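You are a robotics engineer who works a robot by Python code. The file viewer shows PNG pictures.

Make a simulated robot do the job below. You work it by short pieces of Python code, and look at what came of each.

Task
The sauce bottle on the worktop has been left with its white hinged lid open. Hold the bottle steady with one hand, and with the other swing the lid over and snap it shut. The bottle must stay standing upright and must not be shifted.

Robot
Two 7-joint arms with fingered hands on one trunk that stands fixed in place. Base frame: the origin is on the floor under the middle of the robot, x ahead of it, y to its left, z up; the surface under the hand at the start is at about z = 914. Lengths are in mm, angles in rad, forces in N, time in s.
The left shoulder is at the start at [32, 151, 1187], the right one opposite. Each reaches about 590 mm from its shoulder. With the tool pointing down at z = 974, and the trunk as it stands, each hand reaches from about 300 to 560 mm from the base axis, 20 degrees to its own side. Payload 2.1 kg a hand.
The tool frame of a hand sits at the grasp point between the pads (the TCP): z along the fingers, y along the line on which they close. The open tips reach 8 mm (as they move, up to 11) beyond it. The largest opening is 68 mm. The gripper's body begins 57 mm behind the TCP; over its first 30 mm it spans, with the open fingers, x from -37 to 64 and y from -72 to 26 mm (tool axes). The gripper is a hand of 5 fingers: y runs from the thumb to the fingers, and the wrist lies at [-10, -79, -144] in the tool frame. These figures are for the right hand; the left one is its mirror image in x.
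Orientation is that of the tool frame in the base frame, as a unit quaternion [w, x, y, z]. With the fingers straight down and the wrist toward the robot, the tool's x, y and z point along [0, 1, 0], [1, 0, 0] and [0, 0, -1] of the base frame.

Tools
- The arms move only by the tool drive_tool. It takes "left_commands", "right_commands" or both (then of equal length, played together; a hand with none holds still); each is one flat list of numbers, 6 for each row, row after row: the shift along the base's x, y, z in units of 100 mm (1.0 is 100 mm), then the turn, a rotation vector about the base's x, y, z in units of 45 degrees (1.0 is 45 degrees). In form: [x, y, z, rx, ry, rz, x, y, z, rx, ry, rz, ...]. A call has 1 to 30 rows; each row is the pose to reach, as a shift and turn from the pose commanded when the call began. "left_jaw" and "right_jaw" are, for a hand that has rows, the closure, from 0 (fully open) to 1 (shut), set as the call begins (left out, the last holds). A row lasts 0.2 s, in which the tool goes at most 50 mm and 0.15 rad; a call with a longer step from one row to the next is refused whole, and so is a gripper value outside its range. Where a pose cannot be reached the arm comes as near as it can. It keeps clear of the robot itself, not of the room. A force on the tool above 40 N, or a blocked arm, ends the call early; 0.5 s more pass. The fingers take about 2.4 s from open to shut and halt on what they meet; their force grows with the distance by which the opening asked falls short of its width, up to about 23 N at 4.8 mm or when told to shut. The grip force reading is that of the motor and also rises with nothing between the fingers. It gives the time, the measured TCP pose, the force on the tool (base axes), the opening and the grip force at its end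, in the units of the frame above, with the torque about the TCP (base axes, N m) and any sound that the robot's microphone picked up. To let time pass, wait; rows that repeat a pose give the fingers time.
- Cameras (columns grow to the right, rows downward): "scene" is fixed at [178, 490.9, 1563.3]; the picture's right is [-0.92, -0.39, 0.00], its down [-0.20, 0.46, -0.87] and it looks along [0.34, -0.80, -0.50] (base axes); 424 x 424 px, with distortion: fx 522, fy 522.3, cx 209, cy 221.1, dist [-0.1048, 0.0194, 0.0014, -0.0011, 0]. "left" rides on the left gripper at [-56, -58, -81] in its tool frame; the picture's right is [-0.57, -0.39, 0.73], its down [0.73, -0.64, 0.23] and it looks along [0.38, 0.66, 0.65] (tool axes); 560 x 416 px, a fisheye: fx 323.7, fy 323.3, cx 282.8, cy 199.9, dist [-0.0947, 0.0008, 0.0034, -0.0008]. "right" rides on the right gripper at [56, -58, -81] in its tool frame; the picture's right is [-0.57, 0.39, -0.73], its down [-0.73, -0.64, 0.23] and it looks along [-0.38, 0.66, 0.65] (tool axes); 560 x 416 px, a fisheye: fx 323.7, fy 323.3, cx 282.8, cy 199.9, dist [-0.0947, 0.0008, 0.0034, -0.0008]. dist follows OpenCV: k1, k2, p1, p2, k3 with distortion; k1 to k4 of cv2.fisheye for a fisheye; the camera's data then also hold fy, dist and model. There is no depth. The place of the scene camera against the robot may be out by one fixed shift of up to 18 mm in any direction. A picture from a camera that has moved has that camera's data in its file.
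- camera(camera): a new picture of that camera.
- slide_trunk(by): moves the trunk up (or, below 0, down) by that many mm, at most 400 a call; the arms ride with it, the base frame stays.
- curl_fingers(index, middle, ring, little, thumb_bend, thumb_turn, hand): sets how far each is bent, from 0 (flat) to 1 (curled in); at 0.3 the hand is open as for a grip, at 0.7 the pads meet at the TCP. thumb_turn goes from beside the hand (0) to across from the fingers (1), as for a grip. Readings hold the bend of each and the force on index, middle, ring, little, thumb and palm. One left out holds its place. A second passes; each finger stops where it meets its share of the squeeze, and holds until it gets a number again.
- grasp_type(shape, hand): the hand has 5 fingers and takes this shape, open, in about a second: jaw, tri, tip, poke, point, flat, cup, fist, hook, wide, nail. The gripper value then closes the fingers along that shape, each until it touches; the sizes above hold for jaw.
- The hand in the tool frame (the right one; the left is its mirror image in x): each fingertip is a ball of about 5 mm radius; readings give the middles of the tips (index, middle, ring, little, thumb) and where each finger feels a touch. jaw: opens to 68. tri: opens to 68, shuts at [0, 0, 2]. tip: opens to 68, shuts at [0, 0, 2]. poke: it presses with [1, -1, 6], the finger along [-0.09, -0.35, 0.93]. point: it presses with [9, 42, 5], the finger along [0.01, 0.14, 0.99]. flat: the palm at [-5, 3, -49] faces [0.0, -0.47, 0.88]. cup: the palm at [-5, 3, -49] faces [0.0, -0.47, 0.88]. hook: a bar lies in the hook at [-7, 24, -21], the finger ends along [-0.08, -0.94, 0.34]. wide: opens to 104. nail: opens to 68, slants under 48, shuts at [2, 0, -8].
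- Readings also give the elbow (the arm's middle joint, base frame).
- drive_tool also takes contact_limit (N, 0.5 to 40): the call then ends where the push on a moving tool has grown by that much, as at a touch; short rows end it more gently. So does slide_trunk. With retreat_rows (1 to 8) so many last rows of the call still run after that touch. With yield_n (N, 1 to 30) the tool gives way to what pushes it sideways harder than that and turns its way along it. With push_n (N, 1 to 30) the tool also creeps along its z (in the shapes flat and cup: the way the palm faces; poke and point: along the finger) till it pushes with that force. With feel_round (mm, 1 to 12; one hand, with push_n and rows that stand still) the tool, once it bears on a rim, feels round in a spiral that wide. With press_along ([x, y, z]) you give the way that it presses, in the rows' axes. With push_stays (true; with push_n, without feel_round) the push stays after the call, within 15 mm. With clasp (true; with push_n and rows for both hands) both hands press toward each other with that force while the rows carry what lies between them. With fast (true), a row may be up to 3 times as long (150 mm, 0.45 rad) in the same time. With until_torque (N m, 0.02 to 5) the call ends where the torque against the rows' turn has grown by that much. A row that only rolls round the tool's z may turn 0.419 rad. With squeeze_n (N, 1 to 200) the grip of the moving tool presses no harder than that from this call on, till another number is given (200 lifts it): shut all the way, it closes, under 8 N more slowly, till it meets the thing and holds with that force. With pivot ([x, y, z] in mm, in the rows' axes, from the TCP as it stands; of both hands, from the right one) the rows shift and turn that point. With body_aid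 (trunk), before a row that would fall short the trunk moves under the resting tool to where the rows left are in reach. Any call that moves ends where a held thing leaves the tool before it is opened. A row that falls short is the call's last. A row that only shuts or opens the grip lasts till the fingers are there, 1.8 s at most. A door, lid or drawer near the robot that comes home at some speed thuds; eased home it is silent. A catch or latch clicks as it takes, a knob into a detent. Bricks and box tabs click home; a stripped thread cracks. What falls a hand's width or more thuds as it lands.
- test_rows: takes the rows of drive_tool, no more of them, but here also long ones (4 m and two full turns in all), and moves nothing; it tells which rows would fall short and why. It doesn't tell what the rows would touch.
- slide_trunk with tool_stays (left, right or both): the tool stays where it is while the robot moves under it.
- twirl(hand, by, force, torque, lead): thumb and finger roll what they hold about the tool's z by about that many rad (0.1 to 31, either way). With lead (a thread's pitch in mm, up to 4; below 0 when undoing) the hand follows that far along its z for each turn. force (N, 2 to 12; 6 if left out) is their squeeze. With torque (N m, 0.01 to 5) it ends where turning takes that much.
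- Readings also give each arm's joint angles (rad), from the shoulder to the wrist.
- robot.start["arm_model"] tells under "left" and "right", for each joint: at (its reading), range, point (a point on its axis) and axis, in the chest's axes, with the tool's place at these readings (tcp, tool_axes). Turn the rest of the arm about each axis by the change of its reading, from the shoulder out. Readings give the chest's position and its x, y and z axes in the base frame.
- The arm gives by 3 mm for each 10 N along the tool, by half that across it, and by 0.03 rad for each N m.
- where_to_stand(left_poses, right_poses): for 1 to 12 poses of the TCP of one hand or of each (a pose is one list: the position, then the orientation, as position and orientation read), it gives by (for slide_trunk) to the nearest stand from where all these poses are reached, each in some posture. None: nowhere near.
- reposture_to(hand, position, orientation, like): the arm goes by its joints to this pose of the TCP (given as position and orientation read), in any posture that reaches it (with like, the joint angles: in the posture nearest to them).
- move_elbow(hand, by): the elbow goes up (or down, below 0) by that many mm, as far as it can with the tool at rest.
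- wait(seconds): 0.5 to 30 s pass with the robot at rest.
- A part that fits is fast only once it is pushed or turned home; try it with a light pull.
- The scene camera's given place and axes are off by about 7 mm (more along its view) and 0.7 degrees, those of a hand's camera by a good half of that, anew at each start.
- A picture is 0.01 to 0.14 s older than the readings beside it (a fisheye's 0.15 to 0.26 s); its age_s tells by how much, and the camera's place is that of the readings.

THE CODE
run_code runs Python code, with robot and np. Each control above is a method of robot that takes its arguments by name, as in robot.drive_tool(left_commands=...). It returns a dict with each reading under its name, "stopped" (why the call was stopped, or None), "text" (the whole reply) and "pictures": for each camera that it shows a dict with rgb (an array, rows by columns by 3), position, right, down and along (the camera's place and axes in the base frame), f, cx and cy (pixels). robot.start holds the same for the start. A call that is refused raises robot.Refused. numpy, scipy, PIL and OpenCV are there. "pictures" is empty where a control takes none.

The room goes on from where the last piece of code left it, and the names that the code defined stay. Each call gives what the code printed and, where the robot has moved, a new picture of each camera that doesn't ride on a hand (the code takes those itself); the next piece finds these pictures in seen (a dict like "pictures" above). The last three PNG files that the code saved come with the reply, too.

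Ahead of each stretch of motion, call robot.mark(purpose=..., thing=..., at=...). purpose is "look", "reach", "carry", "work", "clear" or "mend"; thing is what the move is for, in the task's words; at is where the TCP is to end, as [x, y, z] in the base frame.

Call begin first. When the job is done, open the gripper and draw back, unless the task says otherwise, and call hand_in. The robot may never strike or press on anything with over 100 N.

Request:
begin()

```text
The code runs in /workdir/runs/start0.
time_s: 0.0
left_position: [397.2, 172.3, 1309.3]
left_orientation: [-0.001, 0.707, 0.707, -0.001]
left_ft_force: [-0.1, -0.1, 0.0]
left_torque: [0.02, -0.01, 0.02]
left_width: 67.8
left_gripper_force: 0.1
left_shape: jaw
left_bend: [0.3, 0.3, 0.3, 0.3, 0.3, 0.97]
left_finger forces: [0.0, 0.0, 0.0, 0.0, 0.0, 0.1]
left_fingertips: [[-4.1, 38.2, 1.6], [7.1, 38.6, 2.7], [17.7, 39.3, 0.2], [28.6, 37.2, -12.7], [0.4, -38.1, 1.6]]
left_joint angles: [2.03, 0.461, -0.771, 1.066, 0.995, -2.025, 0.379]
left_elbow: [213.6, 231.8, 1283.2]
right_position: [381.8, -165.3, 1295.8]
right_orientation: [0.0, 0.708, 0.706, -0.001]
right_ft_force: [1.0, -0.6, -0.7]
right_torque: [-0.02, -0.01, 0.04]
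right_width: 67.6
right_gripper_force: 0.2
right_shape: jaw
right_bend: [0.3, 0.3, 0.3, 0.3, 0.3, 0.97]
right_finger forces: [0.1, 0.0, 0.0, 0.0, 0.0, 0.1]
right_fingertips: [[3.4, 38.5, 3.0], [-7.0, 39.1, 3.2], [-17.4, 39.1, 0.1], [-28.4, 37.1, -11.7], [-0.2, -39.7, 0.4]]
right_joint angles: [2.051, 0.593, -0.948, 1.281, -1.916, 1.977, -2.583]
right_elbow: [198.9, -257.6, 1279.3]
trunk travel left (down, up): [-427.0, 477.0]
chest position: [17.0, 1.6, 1187.6]
chest axes: [[0.9983, -0.0004, -0.0581], [0.0004, 1.0, 0.0001], [0.0581, -0.0001, 0.9983]]
at 0 s; pictures: scene
```

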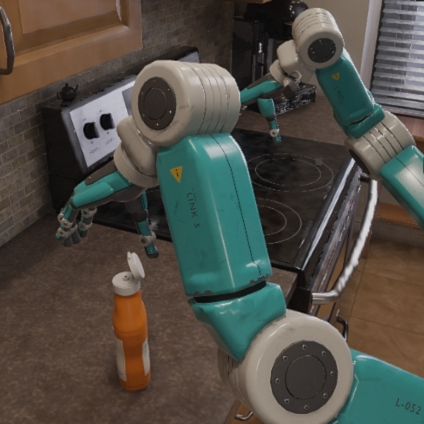

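```python
from PIL import Image
import cv2, json
print(robot.start.keys())
print(robot.start['arm_model'])
P={}
for c in ['scene','left','right']:
    r=robot.camera(camera=c)
    p=r['pictures'][c]; P[c]=p
    print(c,{k:v for k,v in p.items() if k!='rgb'})
    im=Image.fromarray(p['rgb']); im=im.resize((im.width*2,im.height*2),Image.LANCZOS); im.save(c+'.png')
```

```text
dict_keys(['stopped', 'text', 'time_s', 'left_position', 'left_orientation', 'left_ft_force', 'left_torque', 'left_width', 'left_gripper_force', 'left_shape', 'left_bend', 'left_finger forces', 'left_fingertips', 'left_joint angles', 'left_elbow', 'right_position', 'right_orientation', 'right_ft_force', 'right_torque', 'right_width', 'right_gripper_force', 'right_shape', 'right_bend', 'right_finger forces', 'right_fingertips', 'right_joint angles', 'right_elbow', 'trunk travel left (down, up)', 'chest position', 'chest axes', 'pictures', 'arm_model'])
{'left': {'at': [2.02912, 0.46112, -0.77161, 1.06727, 0.99466, -2.02511, 0.37786], 'range': [[-1.15192, 2.96706], [-0.40143, 2.56563], [-2.56563, 2.56563], [0.03491, 2.51327], [-2.86234, 2.86234], [-2.00713, 2.00713], [-3.00197, 3.00197]], 'point': [[14.5, 91.8, 0.0], [14.5, 151.0, 0.0], [67.0, 180.1, 26.2], [188.5, 232.3, 107.1], [229.3, 228.4, 163.0], [277.2, 182.9, 283.1], [313.0, 182.9, 241.3]], 'axis': [[0.0, -1.0, 0.0001], [-0.4465, 0.0001, 0.8948], [-0.8013, -0.4451, -0.3998], [0.5968, -0.642, -0.4814], [-0.3495, 0.3321, -0.8761], [-0.2805, -0.9293, -0.2403], [-0.6499, -0.0004, 0.76]], 'slides': [False, False, False, False, False, False, False], 'tcp': [365.2, 173.1, 144.4], 'tool_axes': [[0.0001, 1.0, 0.0006], [0.9981, -0.0001, 0.0617], [0.0617, 0.0006, -0.9981]]}, 'right': {'at': [2.04989, 0.59254, -0.94859, 1.2816, -1.91567, 1.97781, -2.58309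], 'range': [[-1.15192, 2.96706], [-0.40143, 2.56563], [-2.56563, 2.56563], [0.03491, 2.51327], [-2.86234, 2.86234], [-2.00713, 2.00713], [-3.00197, 3.00197]], 'point': [[14.5, -91.6, 0.1], [14.5, -150.7, 0.1], [62.6, -187.3, 25.3], [178.2, -255.6, 102.8], [216.7, -242.6, 158.9], [262.6, -175.9, 269.5], [298.3, -175.9, 227.8]], 'axis': [[0.0, -1.0, 0.0001], [0.4651, -0.0001, -0.8853], [0.7343, -0.5585, 0.3859], [-0.6661, -0.4834, 0.568], [0.3346, 0.4869, 0.8068], [-0.4021, 0.8481, -0.345], [0.6501, -0.0008, -0.7599]], 'slides': [False, False, False, False, False, False, False], 'tcp': [350.6, -166.1, 130.9], 'tool_axes': [[0.0006, 1.0, -0.0006], [0.9981, -0.0006, 0.0619], [0.0619, -0.0006, -0.9981]]}}
scene {'position': array([ 178. ,  490.9, 1563.3]), 'right': array([-0.9191, -0.394 ,  0.    ]), 'down': array([-0.1956,  0.4563, -0.8681]), 'along': array([ 0.342 , -0.7979, -0.4964]), 'f': 522.0, 'cx': 209.0, 'cy': 221.1, 'fy': 522.3, 'dist': array([-0.1048,  0.0194,  0.0014, -0.0011,  0.    ]), 'model': 'radial', 'age_s': 0.095}
left {'position': array([ 337.8,  116.3, 1389.3]), 'right': array([-0.3877, -0.5664, -0.7272]), 'down': array([-0.6416,  0.7323, -0.2283]), 'along': array([ 0.6618,  0.3782, -0.6472]), 'f': 323.7, 'cx': 282.8, 'cy': 199.9, 'fy': 323.3, 'dist': array([-0.0947,  0.0008,  0.0034, -0.0008]), 'model': 'fisheye', 'age_s': 0.218}
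right {'position': array([ 322.9, -110. , 1377.8]), 'right': array([ 0.3873, -0.5653,  0.7283]), 'down': array([-0.6405, -0.7332, -0.2284]), 'along': array([ 0.6632, -0.3781, -0.646 ]), 'f': 323.7, 'cx': 282.8, 'cy': 199.9, 'fy': 323.3, 'dist': array([-0.0947,  0.0008,  0.0034, -0.0008]), 'model': 'fisheye', 'age_s': 0.205}
at 0 s; pictures: scene.png, left.png, right.png
```

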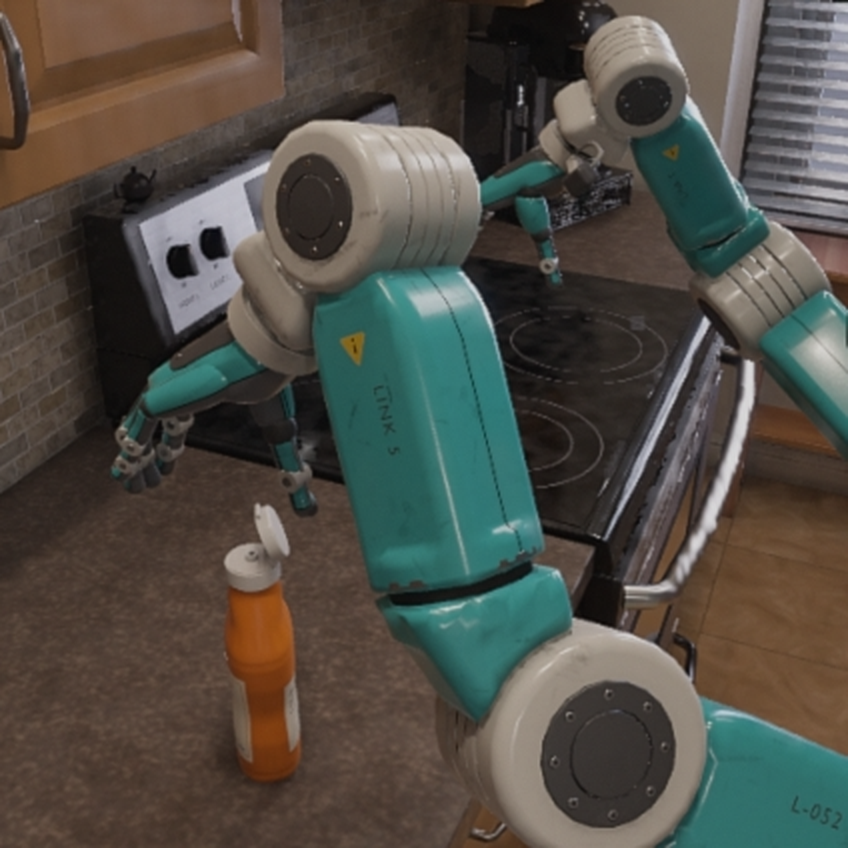

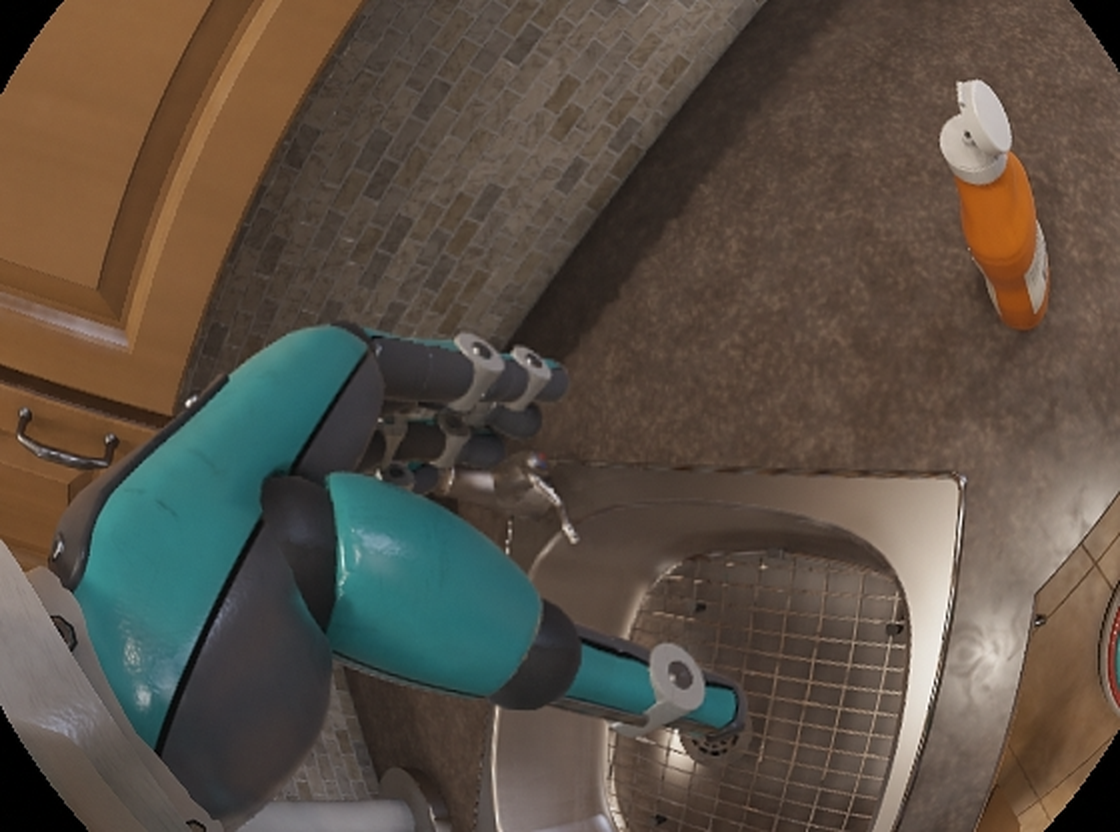

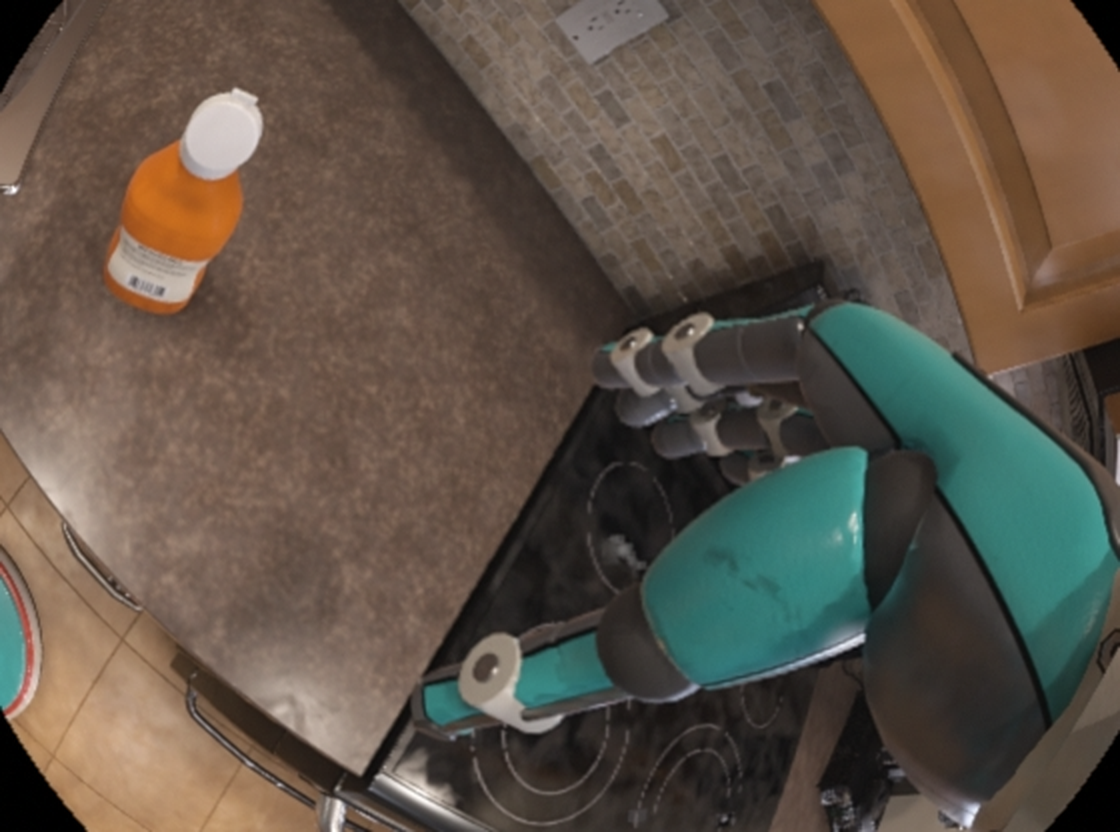

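```python
def crop(p,box,s,name,grid=10):
    from PIL import ImageDraw
    im=Image.fromarray(p['rgb']).crop(box); im=im.resize((im.width*s,im.height*s),Image.BICUBIC)
    d=ImageDraw.Draw(im)
    for x in range((box[0]//grid+1)*grid,box[2],grid):
        X=(x-box[0]+.5)*s; d.line([X,0,X,8],fill='yellow'); d.text((X+2,8),str(x),fill='yellow')
    for y in range((box[1]//grid+1)*grid,box[3],grid):
        Y=(y-box[1]+.5)*s; d.line([0,Y,8,Y],fill='yellow'); d.text((10,Y-4),str(y),fill='yellow')
    im.save(name); return im
crop(P['scene'],(90,240,170,400),7,'a.png')
crop(P['left'],(450,30,550,180),7,'b.png')
crop(P['right'],(40,30,150,170),7,'c.png')
```

```text
at 0 s; pictures: a.png, b.png, c.png
```

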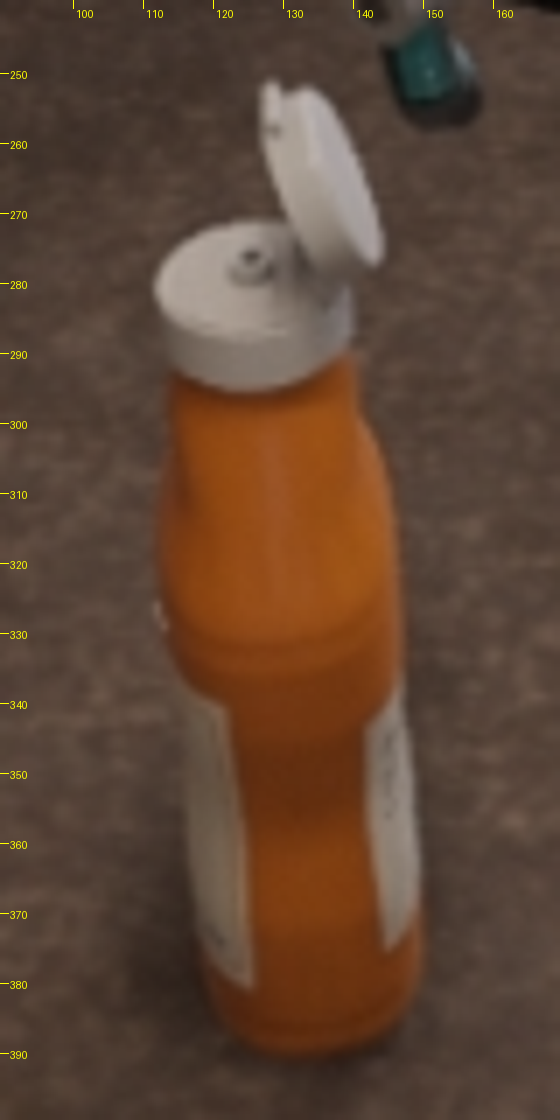

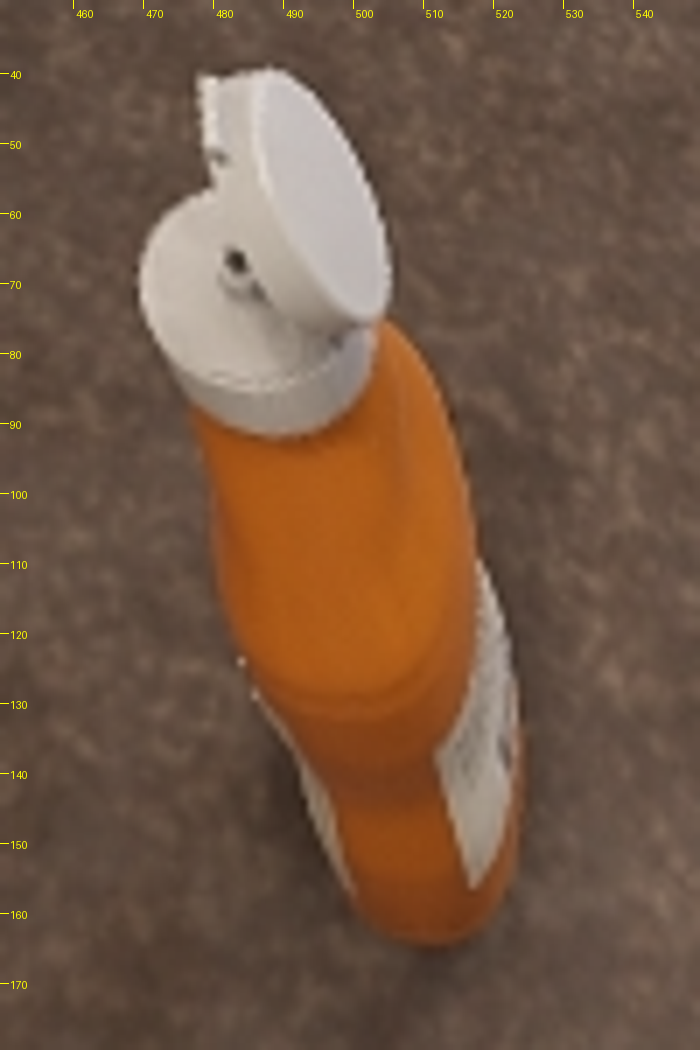

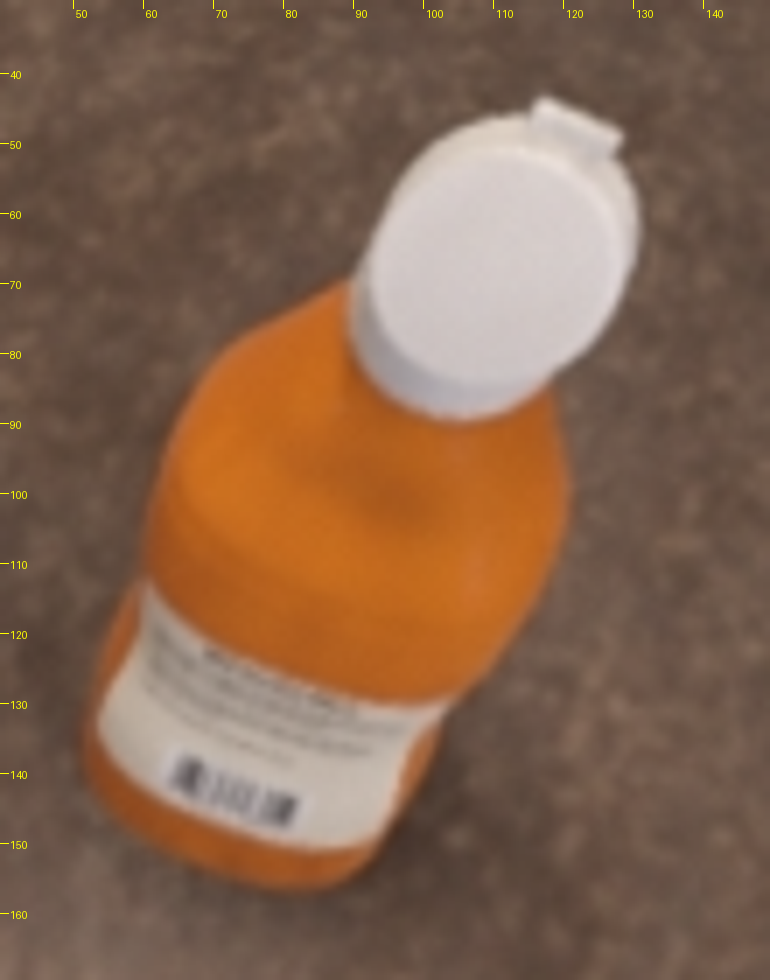

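```python
from scipy.spatial.transform import Rotation as Rot
from scipy.optimize import least_squares
def KK(p): return np.array([[p['f'],0,p['cx']],[0,p['fy'],p['cy']],[0,0,1.]])
def RR(p): return np.array([p['right'],p['down'],p['along']]).T
def ray(p,uv):
    a=np.array([[uv]],float)
    if p['model']=='fisheye': n=cv2.fisheye.undistortPoints(a,KK(p),np.array(p['dist']))
    else: n=cv2.undistortPoints(a,KK(p),np.array(p['dist']))
    d=RR(p)@np.r_[n.ravel(),1]; return d/np.linalg.norm(d)
def proj(p,X):
    X=np.atleast_2d(np.array(X,float)); c=(X-p['position'])@RR(p)
    if p['model']=='fisheye':
        r=np.hypot(c[:,0],c[:,1]); th=np.arctan2(r,c[:,2]); k=p['dist']
        td=th*(1+k[0]*th**2+k[1]*th**4+k[2]*th**6+k[3]*th**8)
        return np.c_[p['f']*td*c[:,0]/r+p['cx'],p['fy']*td*c[:,1]/r+p['cy']]
    u,_=cv2.projectPoints(c,np.zeros(3),np.zeros(3),KK(p),np.array(p['dist'])); return u.reshape(-1,2)
def tri(obs):
    A=np.zeros((3,3));b=np.zeros(3)
    for p,uv in obs:
        d=ray(p,uv);M=np.eye(3)-np.outer(d,d);A+=M;b+=M@p['position']
    X=np.linalg.solve(A,b)
    return X.round(1),[np.round(proj(p,X)[0]-uv,1) for p,uv in obs]
def onz(p,uv,z):
    d=ray(p,uv);return p['position']+d*(z-p['position'][2])/d[2]
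S,L,R_=P['scene'],P['left'],P['right']
print('nozzle',tri([(S,(125.5,276.3)),(L,(483.3,66.8))]))
print('lidtop',tri([(L,(495.5,57)),(R_,(110,68))]),tri([(S,(138,265)),(L,(495.5,57)),(R_,(110,68))]))
print('tab',tri([(L,(479,46)),(R_,(122.5,46.5))]),tri([(S,(128,254)),(L,(479,46)),(R_,(122.5,46.5))]))
print('tab ends',tri([(L,(478.5,40.5)),(R_,(128,49))]),tri([(L,(479.5,51)),(R_,(117,43.7))]))
for p,uv in [(S,(133,390)),(L,(512,164.5)),(R_,(68,153.5)),(R_,(52,140)),(R_,(90,155))]: print(onz(p,uv,914))
```

```text
nozzle (array([ 497.8,    8. , 1146.9]), [array([6.5, 3.2]), array([-8.8, -5. ])])
lidtop (array([ 493.8,  -18.7, 1133.3]), [array([-2.7, -2.9]), array([-3.3,  2.3])]) (array([ 494.8,  -18.7, 1143. ]), [array([5.9, 6.8]), array([-5.9, -9.2]), array([ 0.9, -3.9])])
tab (array([ 505.4,  -11.3, 1151.9]), [array([-3.2, -3.4]), array([-3.9,  2.6])]) (array([ 505.8,  -11.7, 1161.7]), [array([5.5, 7.5]), array([ -6.5, -10. ]), array([ 0.6, -3.5])])
tab ends (array([ 508.8,  -17. , 1152.4]), [array([-3. , -3.1]), array([-3.7,  2.4])]) (array([ 501.4,   -5.7, 1152.6]), [array([-3.3, -3.5]), array([-4. ,  2.6])])
[ 5.21905221e+02 -5.52290086e-01  9.14000000e+02]
[482.06653125  22.10467622 914.        ]
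[495.18391972 -21.21141546 914.        ]
[485.42202144  15.00604091 914.        ]
[524.72510331 -48.08772075 914.        ]
at 0 s; pictures: none, as the robot has not moved
```

```python
st=robot.start
def pose(r,h):
    q=r[h+'_orientation']; return np.array(r[h+'_position'],float),Rot.from_quat([q[1],q[2],q[3],q[0]]).as_matrix()
def tips(r,h):
    t,R=pose(r,h); return t+np.array(r[h+'_fingertips'])@R.T
from PIL import ImageDraw
def over(p,box,s,pts,name=None,lines=(),grid=10):
    im=crop(p,box,s,'/tmp/_t.png',grid); d=ImageDraw.Draw(im)
    if len(pts):
        for u in proj(p,pts):
            x,y=(u[0]-box[0]+.5)*s,(u[1]-box[1]+.5)*s; d.ellipse([x-3,y-3,x+3,y+3],outline='red',fill='red')
    for l in lines:
        u=(proj(p,l)-box[:2]+.5)*s; d.line([tuple(a) for a in u],fill='lime')
    if name: im.save(name)
    return im
def hcat(ims,name):
    W=sum(i.width for i in ims);H=max(i.height for i in ims);o=Image.new('RGB',(W,H));x=0
    for i in ims:o.paste(i,(x,0));x+=i.width
    o.save(name)
hcat([over(S,(45,190,175,270),7,tips(st,'left')),over(S,(250,100,300,160),8,tips(st,'right'))],'a.png')
hcat([over(L,(180,150,400,390),3,tips(st,'left'),grid=20),over(R_,(180,140,400,390),3,tips(st,'right'),grid=20)],'b.png')
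def ortho(p,z=914,xr=(250,950),yr=(-400,400)):
    xs=np.arange(xr[1],xr[0],-1.5);ys=np.arange(yr[1],yr[0],-1.5);Y,X=np.meshgrid(ys,xs)
    u=proj(p,np.c_[X.ravel(),Y.ravel(),np.full(X.size,z)]).reshape(*X.shape,2).astype(np.float32)
    return cv2.remap(p['rgb'],u[...,0],u[...,1],cv2.INTER_CUBIC)
hcat([Image.fromarray(ortho(p)) for p in (S,L,R_)],'c.png')
```

```text
at 0 s; pictures: _t.png, b.png, c.png
```

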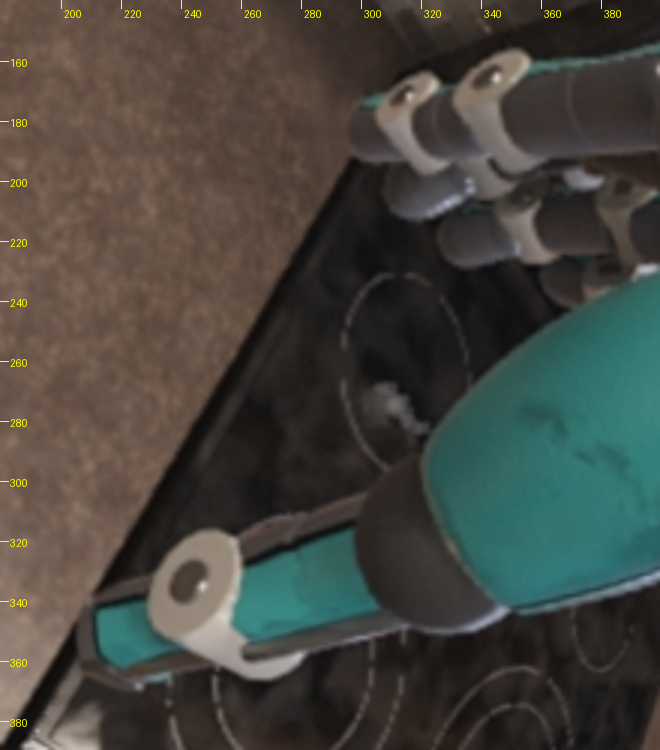

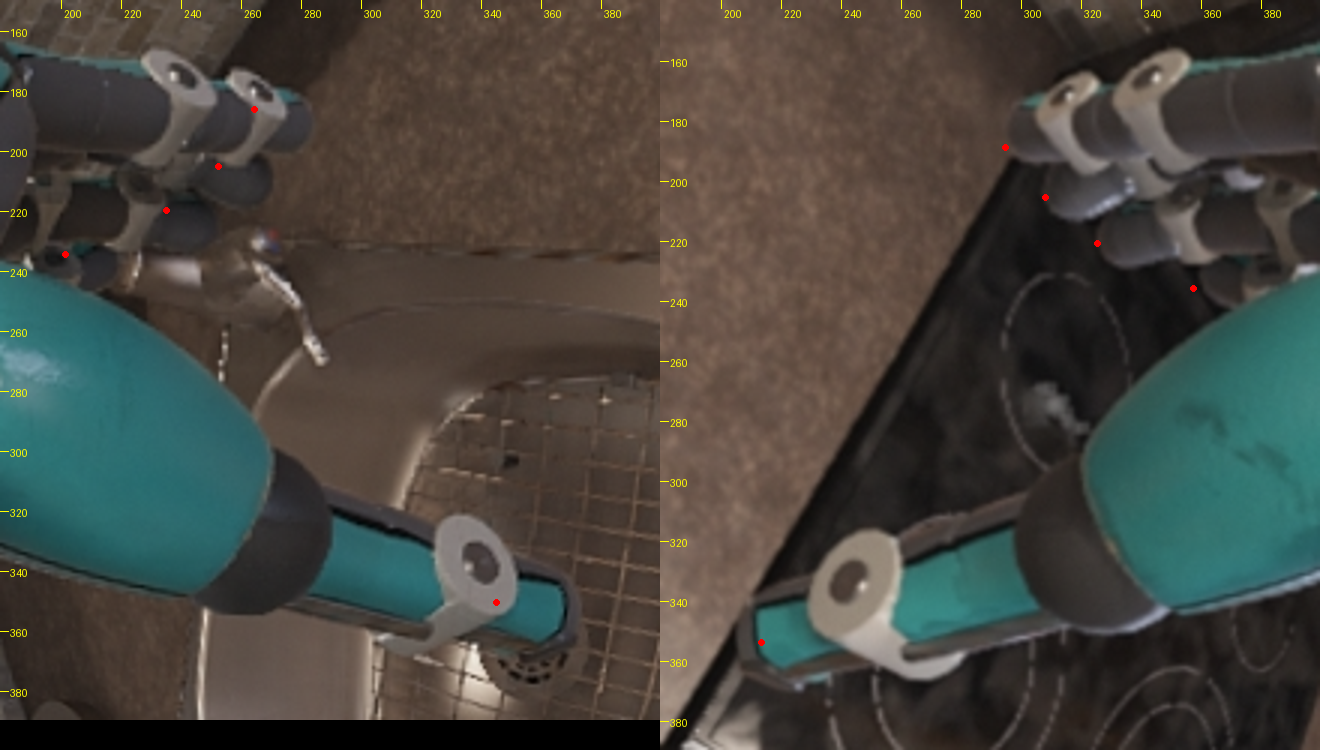

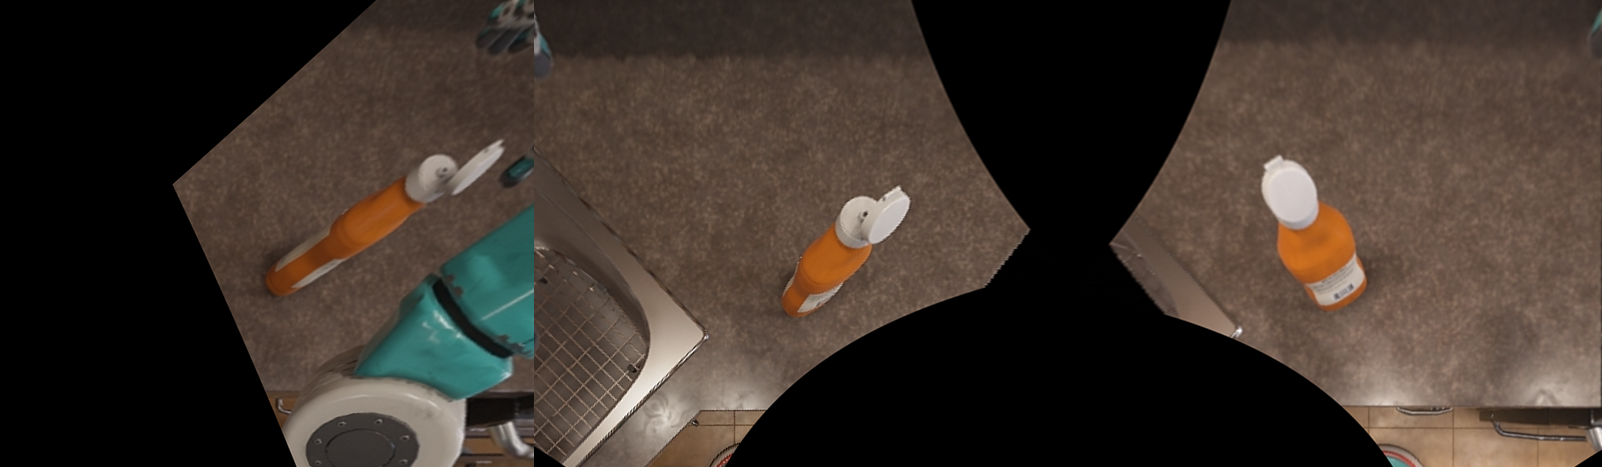

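View /workdir/runs/start0/a.png

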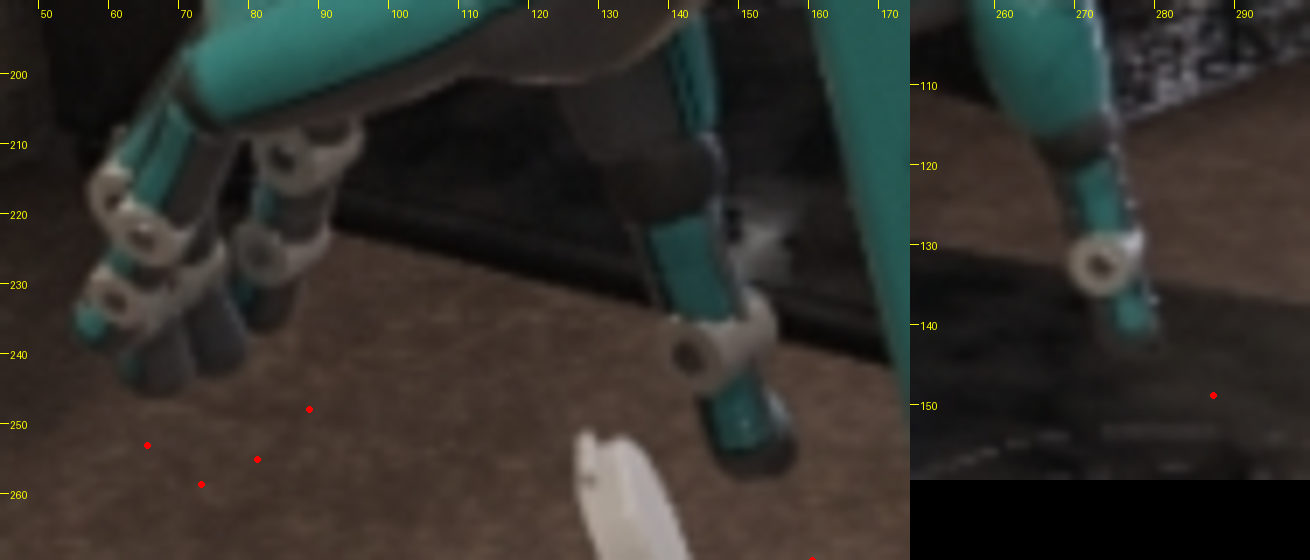

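```python
def crop(p,box,s,name=None,grid=10):
    im=Image.fromarray(p['rgb']).crop(box); im=im.resize((im.width*s,im.height*s),Image.BICUBIC)
    d=ImageDraw.Draw(im)
    for x in range((box[0]//grid+1)*grid,box[2],grid):
        X=(x-box[0]+.5)*s; d.line([X,0,X,8],fill='yellow'); d.text((X+2,8),str(x),fill='yellow')
    for y in range((box[1]//grid+1)*grid,box[3],grid):
        Y=(y-box[1]+.5)*s; d.line([0,Y,8,Y],fill='yellow'); d.text((10,Y-4),str(y),fill='yellow')
    if name and not name.startswith('/tmp'): im.save(name)
    return im
def hp(a):
    g=cv2.cvtColor(a,cv2.COLOR_RGB2GRAY).astype(np.float32); return cv2.GaussianBlur(g,(0,0),1)-cv2.GaussianBlur(g,(0,0),6)
O={k:ortho(P[k]) for k in P}; H={k:hp(O[k]) for k in P}
def pix2w(c,r): return np.array([950-1.5*r,400-1.5*c,914])
matches=[]
for a,b in [('left','right'),('left','scene'),('right','scene')]:
    n=0
    for r in range(80,400,28):
        for c in range(60,480,28):
            w=20;m=34
            T=H[a][r-w:r+w+1,c-w:c+w+1]
            oa=O[a][r-w-6:r+w+7,c-w-6:c+w+7]
            if oa.max(2).min()<15 or np.abs(T).max()>22: continue
            I=H[b][r-w-m:r+w+m+1,c-w-m:c+w+m+1]
            if I.shape!=(2*(w+m)+1,)*2: continue
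            cc=cv2.matchTemplate(I,T,cv2.TM_CCOEFF_NORMED);_,mx,_,loc=cv2.minMaxLoc(cc)
            if mx>0.55 and 0<loc[0]<2*m and 0<loc[1]<2*m:
                x,y=loc
                dx=.5*(cc[y,x-1]-cc[y,x+1])/(cc[y,x-1]-2*mx+cc[y,x+1]);dy=.5*(cc[y-1,x]-cc[y+1,x])/(cc[y-1,x]-2*mx+cc[y+1,x])
                A=pix2w(c,r);B=pix2w(c+x+dx-m,r+y+dy-m)
                matches.append((a,proj(P[a],A)[0],b,proj(P[b],B)[0]));n+=1
                if n%5==0:print(a,b,A[:2],(B-A)[:2].round(1),round(mx,2))
    print(a,b,n)
```

```text
left right [830. 100.] [17.9 -0.2] 0.89
left right [ 830. -110.] [18.3 -5.1] 0.91
left right [788. 100.] [16.8 -0. ] 0.95
left right [ 788. -110.] [16.6 -4.8] 0.93
left right [746. 142.] [15.9  0.9] 0.94
left right [746. -68.] [15.5 -3.5] 0.92
left right [704. 142.] [14.8  1.6] 0.78
left right [662. 226.] [13.5  1.9] 0.67
left right [620. 142.] [12.6  1.8] 0.76
left right [ 578. -236.] [10.1 -6.1] 0.96
left right [494. 100.] [9.7 0.9] 0.94
left right 58
left scene [ 830. -110.] [ 42.  -34.1] 0.77
left scene [788.  58.] [46.4 37.4] 1.0
left scene [746. 142.] [45.   2.7] 1.0
left scene [ 746. -152.] [ 39.1 -33. ] 0.95
left scene [704. -68.] [ 37.2 -30.1] 0.93
left scene [620. 226.] [-10.5 -18.1] 0.85
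left scene [620.  16.] [ 34.3 -26.5] 0.94
left scene [ 578. -236.] [ 33.4 -31.7] 0.86
left scene [452. 100.] [ 7.8 35.9] 1.0
left scene 47
right scene [ 830. -110.] [ 24.1 -28.2] 0.95
right scene [788. 142.] [ 49.5 -47.2] 1.0
right scene [ 788. -152.] [ 23.7 -27.7] 0.94
right scene [746. -26.] [ 23.  -26.9] 0.97
right scene [ 746. -236.] [ 24.  -27.8] 0.93
right scene [ 704. -110.] [ 23.4 -26.8] 0.95
right scene [ 662. -152.] [ 24.1 -26.6] 0.56
right scene [578. 184.] [31.5 21. ] 1.0
right scene [536. 184.] [ 7.7 -9.1] 1.0
right scene [ 494. -110.] [ 22.4 -24.6] 0.9
right scene [ 452. -110.] [ 22.6 -24.1] 0.94
right scene 57
at 0 s; pictures: none, as the robot has not moved
```

```python
def inside(k,u): h,w=P[k]['rgb'].shape[:2]; return 12<u[0]<w-12 and 12<u[1]<h-12
exp={('left','right'):(14,-2),('left','scene'):(37,-29),('right','scene'):(23,-26)}
M=[m for m in matches if inside(m[0],m[1]) and inside(m[2],m[3]) and np.linalg.norm((onz(P[m[2]],m[3],914)-onz(P[m[0]],m[1],914))[:2]-exp[(m[0],m[2])])<9]
print(len(M))
def corr(p,c):
    q=dict(p);R=RR(p);U,_,V=np.linalg.svd(R);R=U@V
    q['position']=p['position']+R@c[:3];R2=R@Rot.from_rotvec(np.radians(c[3:6])).as_matrix()
    q['right'],q['down'],q['along']=R2.T;return q
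tl,tr=tips(st,'left'),tips(st,'right')
known=[('scene',tl[0],(82,232.3)),('scene',tl[1],(75,239)),('scene',tl[2],(67,241.5)),('scene',tl[4],(152,252)),('scene',tr[4],(277,139.5)),
('left',tl[0],(273,189)),('left',tl[1],(259.5,208)),('left',tl[2],(241.5,223)),('left',tl[4],(358,353)),
('right',tr[0],(307,183)),('right',tr[1],(319,202)),('right',tr[2],(336.5,218.5)),('right',tr[4],(221,352))]
free=[[('scene',(125.5,276.3)),('left',(483.3,66.8))],[('scene',(138,265)),('left',(495.5,57)),('right',(110,68))],[('scene',(128,254)),('left',(479,46)),('right',(122.5,46.5))]]
names=['scene','left','right']
def tri0(obs):
    A=np.zeros((3,3));b=np.zeros(3)
    for p,uv in obs:
        d=ray(p,uv);Mm=np.eye(3)-np.outer(d,d);A+=Mm;b+=Mm@p['position']
    return np.linalg.solve(A,b)
def res(x):
    C={k:corr(P[k],x[6*i:6*i+6]) for i,k in enumerate(names)};z=914+x[18]
    r=[x[:3]/12,x[3:6]/.6,x[6:9]/3,x[9:12]/.35,x[12:15]/3,x[15:18]/.35,[x[18]/2]]
    for k,X,u in known: r.append((proj(C[k],X)[0]-u)/(1.2 if k=='scene' else 2.5))
    for a,ua,b,ub in M: r.append((proj(C[b],onz(C[a],ua,z))[0]-ub)/.7)
    for f in free:
        o=[(C[k],u) for k,u in f];X=tri0(o)
        for p,u in o:r.append((proj(p,X)[0]-u)/.7)
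    return np.concatenate(r)
sol=least_squares(res,np.zeros(19),loss='soft_l1');x=sol.x
print(x[:18].reshape(3,6).round(2),x[18]);r=res(x);print(r[19:45].round(1),np.std(r[45:-16]),r[-16:].round(1))
CAL={k:x[6*i:6*i+6] for i,k in enumerate(names)}
C={k:corr(P[k],CAL[k]) for k in names}
for f in free: print(tri([(C[k],u) for k,u in f]))
print('tab ends',tri([(C['left'],(478.5,40.5)),(C['right'],(128,49))]),tri([(C['left'],(479.5,51)),(C['right'],(117,43.7))]))
```

```text
107
[[ 7.250e+00  8.020e+00 -2.078e+01 -6.300e-01  3.900e-01 -4.700e-01]
 [-3.400e+00 -6.900e-01  1.200e-01  3.100e-01 -1.000e-02  8.000e-02]
 [-3.360e+00  1.580e+00  2.050e+00 -7.000e-02 -3.800e-01 -4.000e-02]] 0.8401867146911779
[ 0.3 -0.5  0.2 -0.5  0.4  0.  -1.   0.2  0.3  0.5 -0.2  0.1  0.2  0.1
  0.4  0.  -0.9 -0.1 -0.8  0.6 -0.4 -0.2 -0.5 -0.6  1.3  0.3] 0.17462670949535825 [-0.4 -0.2  0.5  0.3  0.  -0.1  0.1  0.3  0.3 -0.1 -0.2  0.6  0.2 -1.
 -0.3 -0.3]
(array([ 509.8,   -7.7, 1114.7]), [array([-0.3, -0.2]), array([0.4, 0.2])])
(array([ 493.6,  -18.8, 1132.1]), [array([ 0., -0.]), array([0.1, 0.2]), array([ 0.2, -0.1])])
(array([ 504.6,  -11.6, 1151.8]), [array([-0.1,  0.4]), array([ 0.1, -0.7]), array([-0.2, -0.2])])
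tab ends (array([ 508.6,  -17.1, 1151.3]), [array([0., 0.]), array([ 0., -0.])]) (array([ 501.4,   -5.8, 1151.2]), [array([-0.2, -0.3]), array([-0.3,  0.2])])
at 0 s; pictures: none, as the robot has not moved
```

```python
def model(c=(508.5,-8.7),zt=1110,r=19.8,hc=14,az=33,ang=68,hl=9.5,secs=((916,39,22),(940,42,24),(985,36,23),(1030,42,24))):
    u=np.array([np.cos(np.radians(az)),np.sin(np.radians(az)),0]);v=np.array([-u[1],u[0],0]);Z=np.array([0,0,1.])
    t=np.linspace(0,2*np.pi,60)[:,None];c0=np.r_[c,zt]
    ls=[c0+r*(np.cos(t)*u+np.sin(t)*v),c0-hc*Z+r*(np.cos(t)*u+np.sin(t)*v)]
    h=c0-r*u;a=np.radians(ang);e=u*np.cos(a)+Z*np.sin(a);n=-u*np.sin(a)+Z*np.cos(a)
    for k in (0,hl): ls.append(h+e*r+n*k+r*(np.cos(t)*e+np.sin(t)*v))
    for z,A,B in secs: ls.append(np.r_[c,z]+B*np.cos(t)*u+A*np.sin(t)*v)
    return ls
def show3(ls):
    hcat([over(C['scene'],(95,240,165,400),7,[],lines=ls),over(C['left'],(460,30,535,175),7,[],lines=ls),over(C['right'],(45,35,140,165),7,[],lines=ls)],'a.png')
show3(model())
```

```text
at 0 s; pictures: a.png
```

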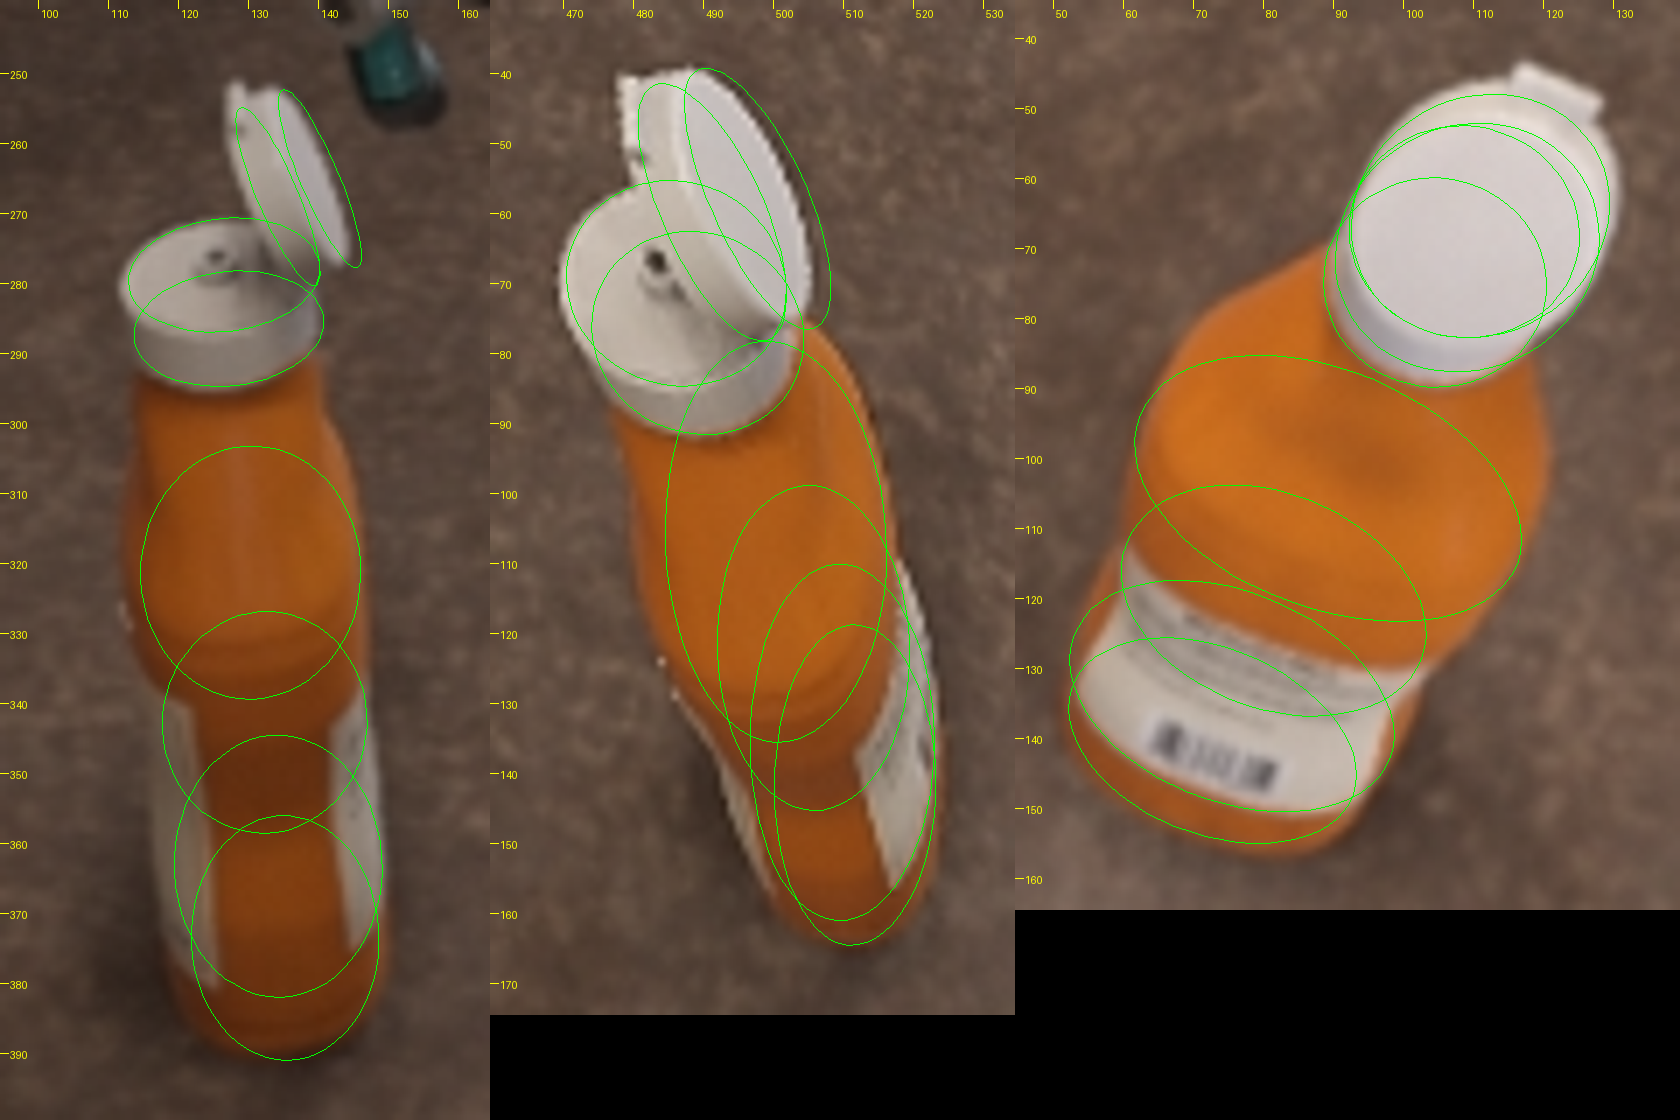

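```python
show3(model(c=(509.7,-7.8),zt=1110,r=19.8,hc=14,az=33,ang=67,hl=9.5,secs=((918,39,25),(940,43,27),(985,37,26),(1020,42,27),(1040,42,26.5))))
def q_of(R): q=Rot.from_matrix(R).as_quat(); return [q[3],q[0],q[1],q[2]]
az=np.radians(33);U=np.array([np.cos(az),np.sin(az),0]);V=np.array([-U[1],U[0],0]);Z=np.array([0,0,1.])
BC=np.array([509.7,-7.8,0])
def frame(y,z): return np.c_[np.cross(y,z),y,z]
def rows_of(p0,R0,poses):
    out=[]
    for p,R in poses: out+=list((np.array(p)-p0)/100)+list(Rot.from_matrix(R@R0.T).as_rotvec()/(np.pi/4))
    return [float(a) for a in out]
from scipy.spatial.transform import Slerp
def line(p0,R0,p1,R1,n):
    s=Slerp([0,1],Rot.from_matrix([R0,R1]));return [(p0+(p1-p0)*t,s(t).as_matrix()) for t in np.linspace(0,1,n+1)[1:]]
pl,Rl=pose(st,'left');pr,Rr=pose(st,'right')
for tilt in (0,15,30):
    a=np.radians(tilt);RL=frame(U,-V*np.cos(a)-Z*np.sin(a))
    g=BC+Z*1010;pre=g-RL[:,2]*90
    print(tilt,robot.where_to_stand(left_poses=[list(pre)+q_of(RL),list(g)+q_of(RL)])['text'])
    print(robot.test_rows(left_commands=rows_of(pl,Rl,line(pl,Rl,pre,RL,16)+line(pre,RL,g,RL,4)))['text'])
for pitch in (0,20,40):
  for yaw in (0,33):
    a=np.radians(pitch);Uy=np.array([np.cos(np.radians(yaw)),np.sin(np.radians(yaw)),0]);RP=frame(Uy*np.cos(a)+Z*np.sin(a),Uy*np.sin(a)-Z*np.cos(a))
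    a0=BC-U*45+Z*1145;a1=BC+U*10+Z*1122
    print(pitch,yaw,robot.test_rows(right_commands=rows_of(pr,Rr,line(pr,Rr,a0,RP,10)+line(a0,RP,a1,RP,4)))['text'])
```

```text
0 by: -200.0
every row is in reach
left fingertips at the last pose, as now bent (base frame): [[540.0, 12.0, 1014.0], [541.0, 12.0, 1003.0], [540.0, 14.0, 992.0], [531.0, 23.0, 982.0], [475.0, -29.0, 1010.0]]
15 by: -100.0
every row is in reach
left fingertips at the last pose, as now bent (base frame): [[540.0, 11.0, 1013.0], [540.0, 13.0, 1002.0], [537.0, 18.0, 992.0], [528.0, 29.0, 986.0], [475.0, -29.0, 1010.0]]
30 by: -100.0
every row is in reach
left fingertips at the last pose, as now bent (base frame): [[541.0, 10.0, 1012.0], [539.0, 15.0, 1002.0], [535.0, 22.0, 994.0], [525.0, 33.0, 992.0], [475.0, -29.0, 1009.0]]
0 0 right hand would fall short: row 14 (row 14: the arm is stretched; short by 13.0 mm and 0.0 rad; no clear posture reaches the last pose from here; it does with the tool turned by [0.367, -0.367, 0.0] rad about the base axes; with body_aid the robot looks for a place from which the rows are in reach)
right fingertips at the last pose, as now bent (base frame): [[553.0, 1.0, 1121.0], [554.0, -10.0, 1120.0], [555.0, -21.0, 1123.0], [553.0, -31.0, 1135.0], [476.0, -3.0, 1122.0]]
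0 33 right hand would fall short: row 11, 12, 13, 14 (row 11: joint 7 at its end (1 is at the shoulder); short by 16.0 mm and 0.0 rad; no clear posture reaches the last pose from here; it does with the tool turned by [0.279, -0.436, 0.0] rad about the base axes; with body_aid the robot looks for a place from which the rows are in reach)
right fingertips at the last pose, as now bent (base frame): [[545.0, 21.0, 1121.0], [552.0, 12.0, 1120.0], [558.0, 3.0, 1123.0], [562.0, -7.0, 1135.0], [483.0, -25.0, 1122.0]]
20 0 every row is in reach
right fingertips at the last pose, as now bent (base frame): [[552.0, 1.0, 1134.0], [553.0, -10.0, 1133.0], [552.0, -21.0, 1136.0], [546.0, -31.0, 1147.0], [479.0, -3.0, 1109.0]]
20 33 every row is in reach
right fingertips at the last pose, as now bent (base frame): [[544.0, 20.0, 1134.0], [551.0, 11.0, 1133.0], [556.0, 2.0, 1136.0], [556.0, -10.0, 1147.0], [485.0, -23.0, 1109.0]]
40 0 every row is in reach
right fingertips at the last pose, as now bent (base frame): [[546.0, 1.0, 1146.0], [547.0, -10.0, 1146.0], [545.0, -21.0, 1148.0], [536.0, -31.0, 1156.0], [486.0, -3.0, 1097.0]]
40 33 every row is in reach
right fingertips at the last pose, as now bent (base frame): [[539.0, 17.0, 1146.0], [546.0, 8.0, 1146.0], [550.0, -2.0, 1148.0], [548.0, -16.0, 1156.0], [491.0, -19.0, 1097.0]]
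at 0 s; pictures: scene, a.png
```

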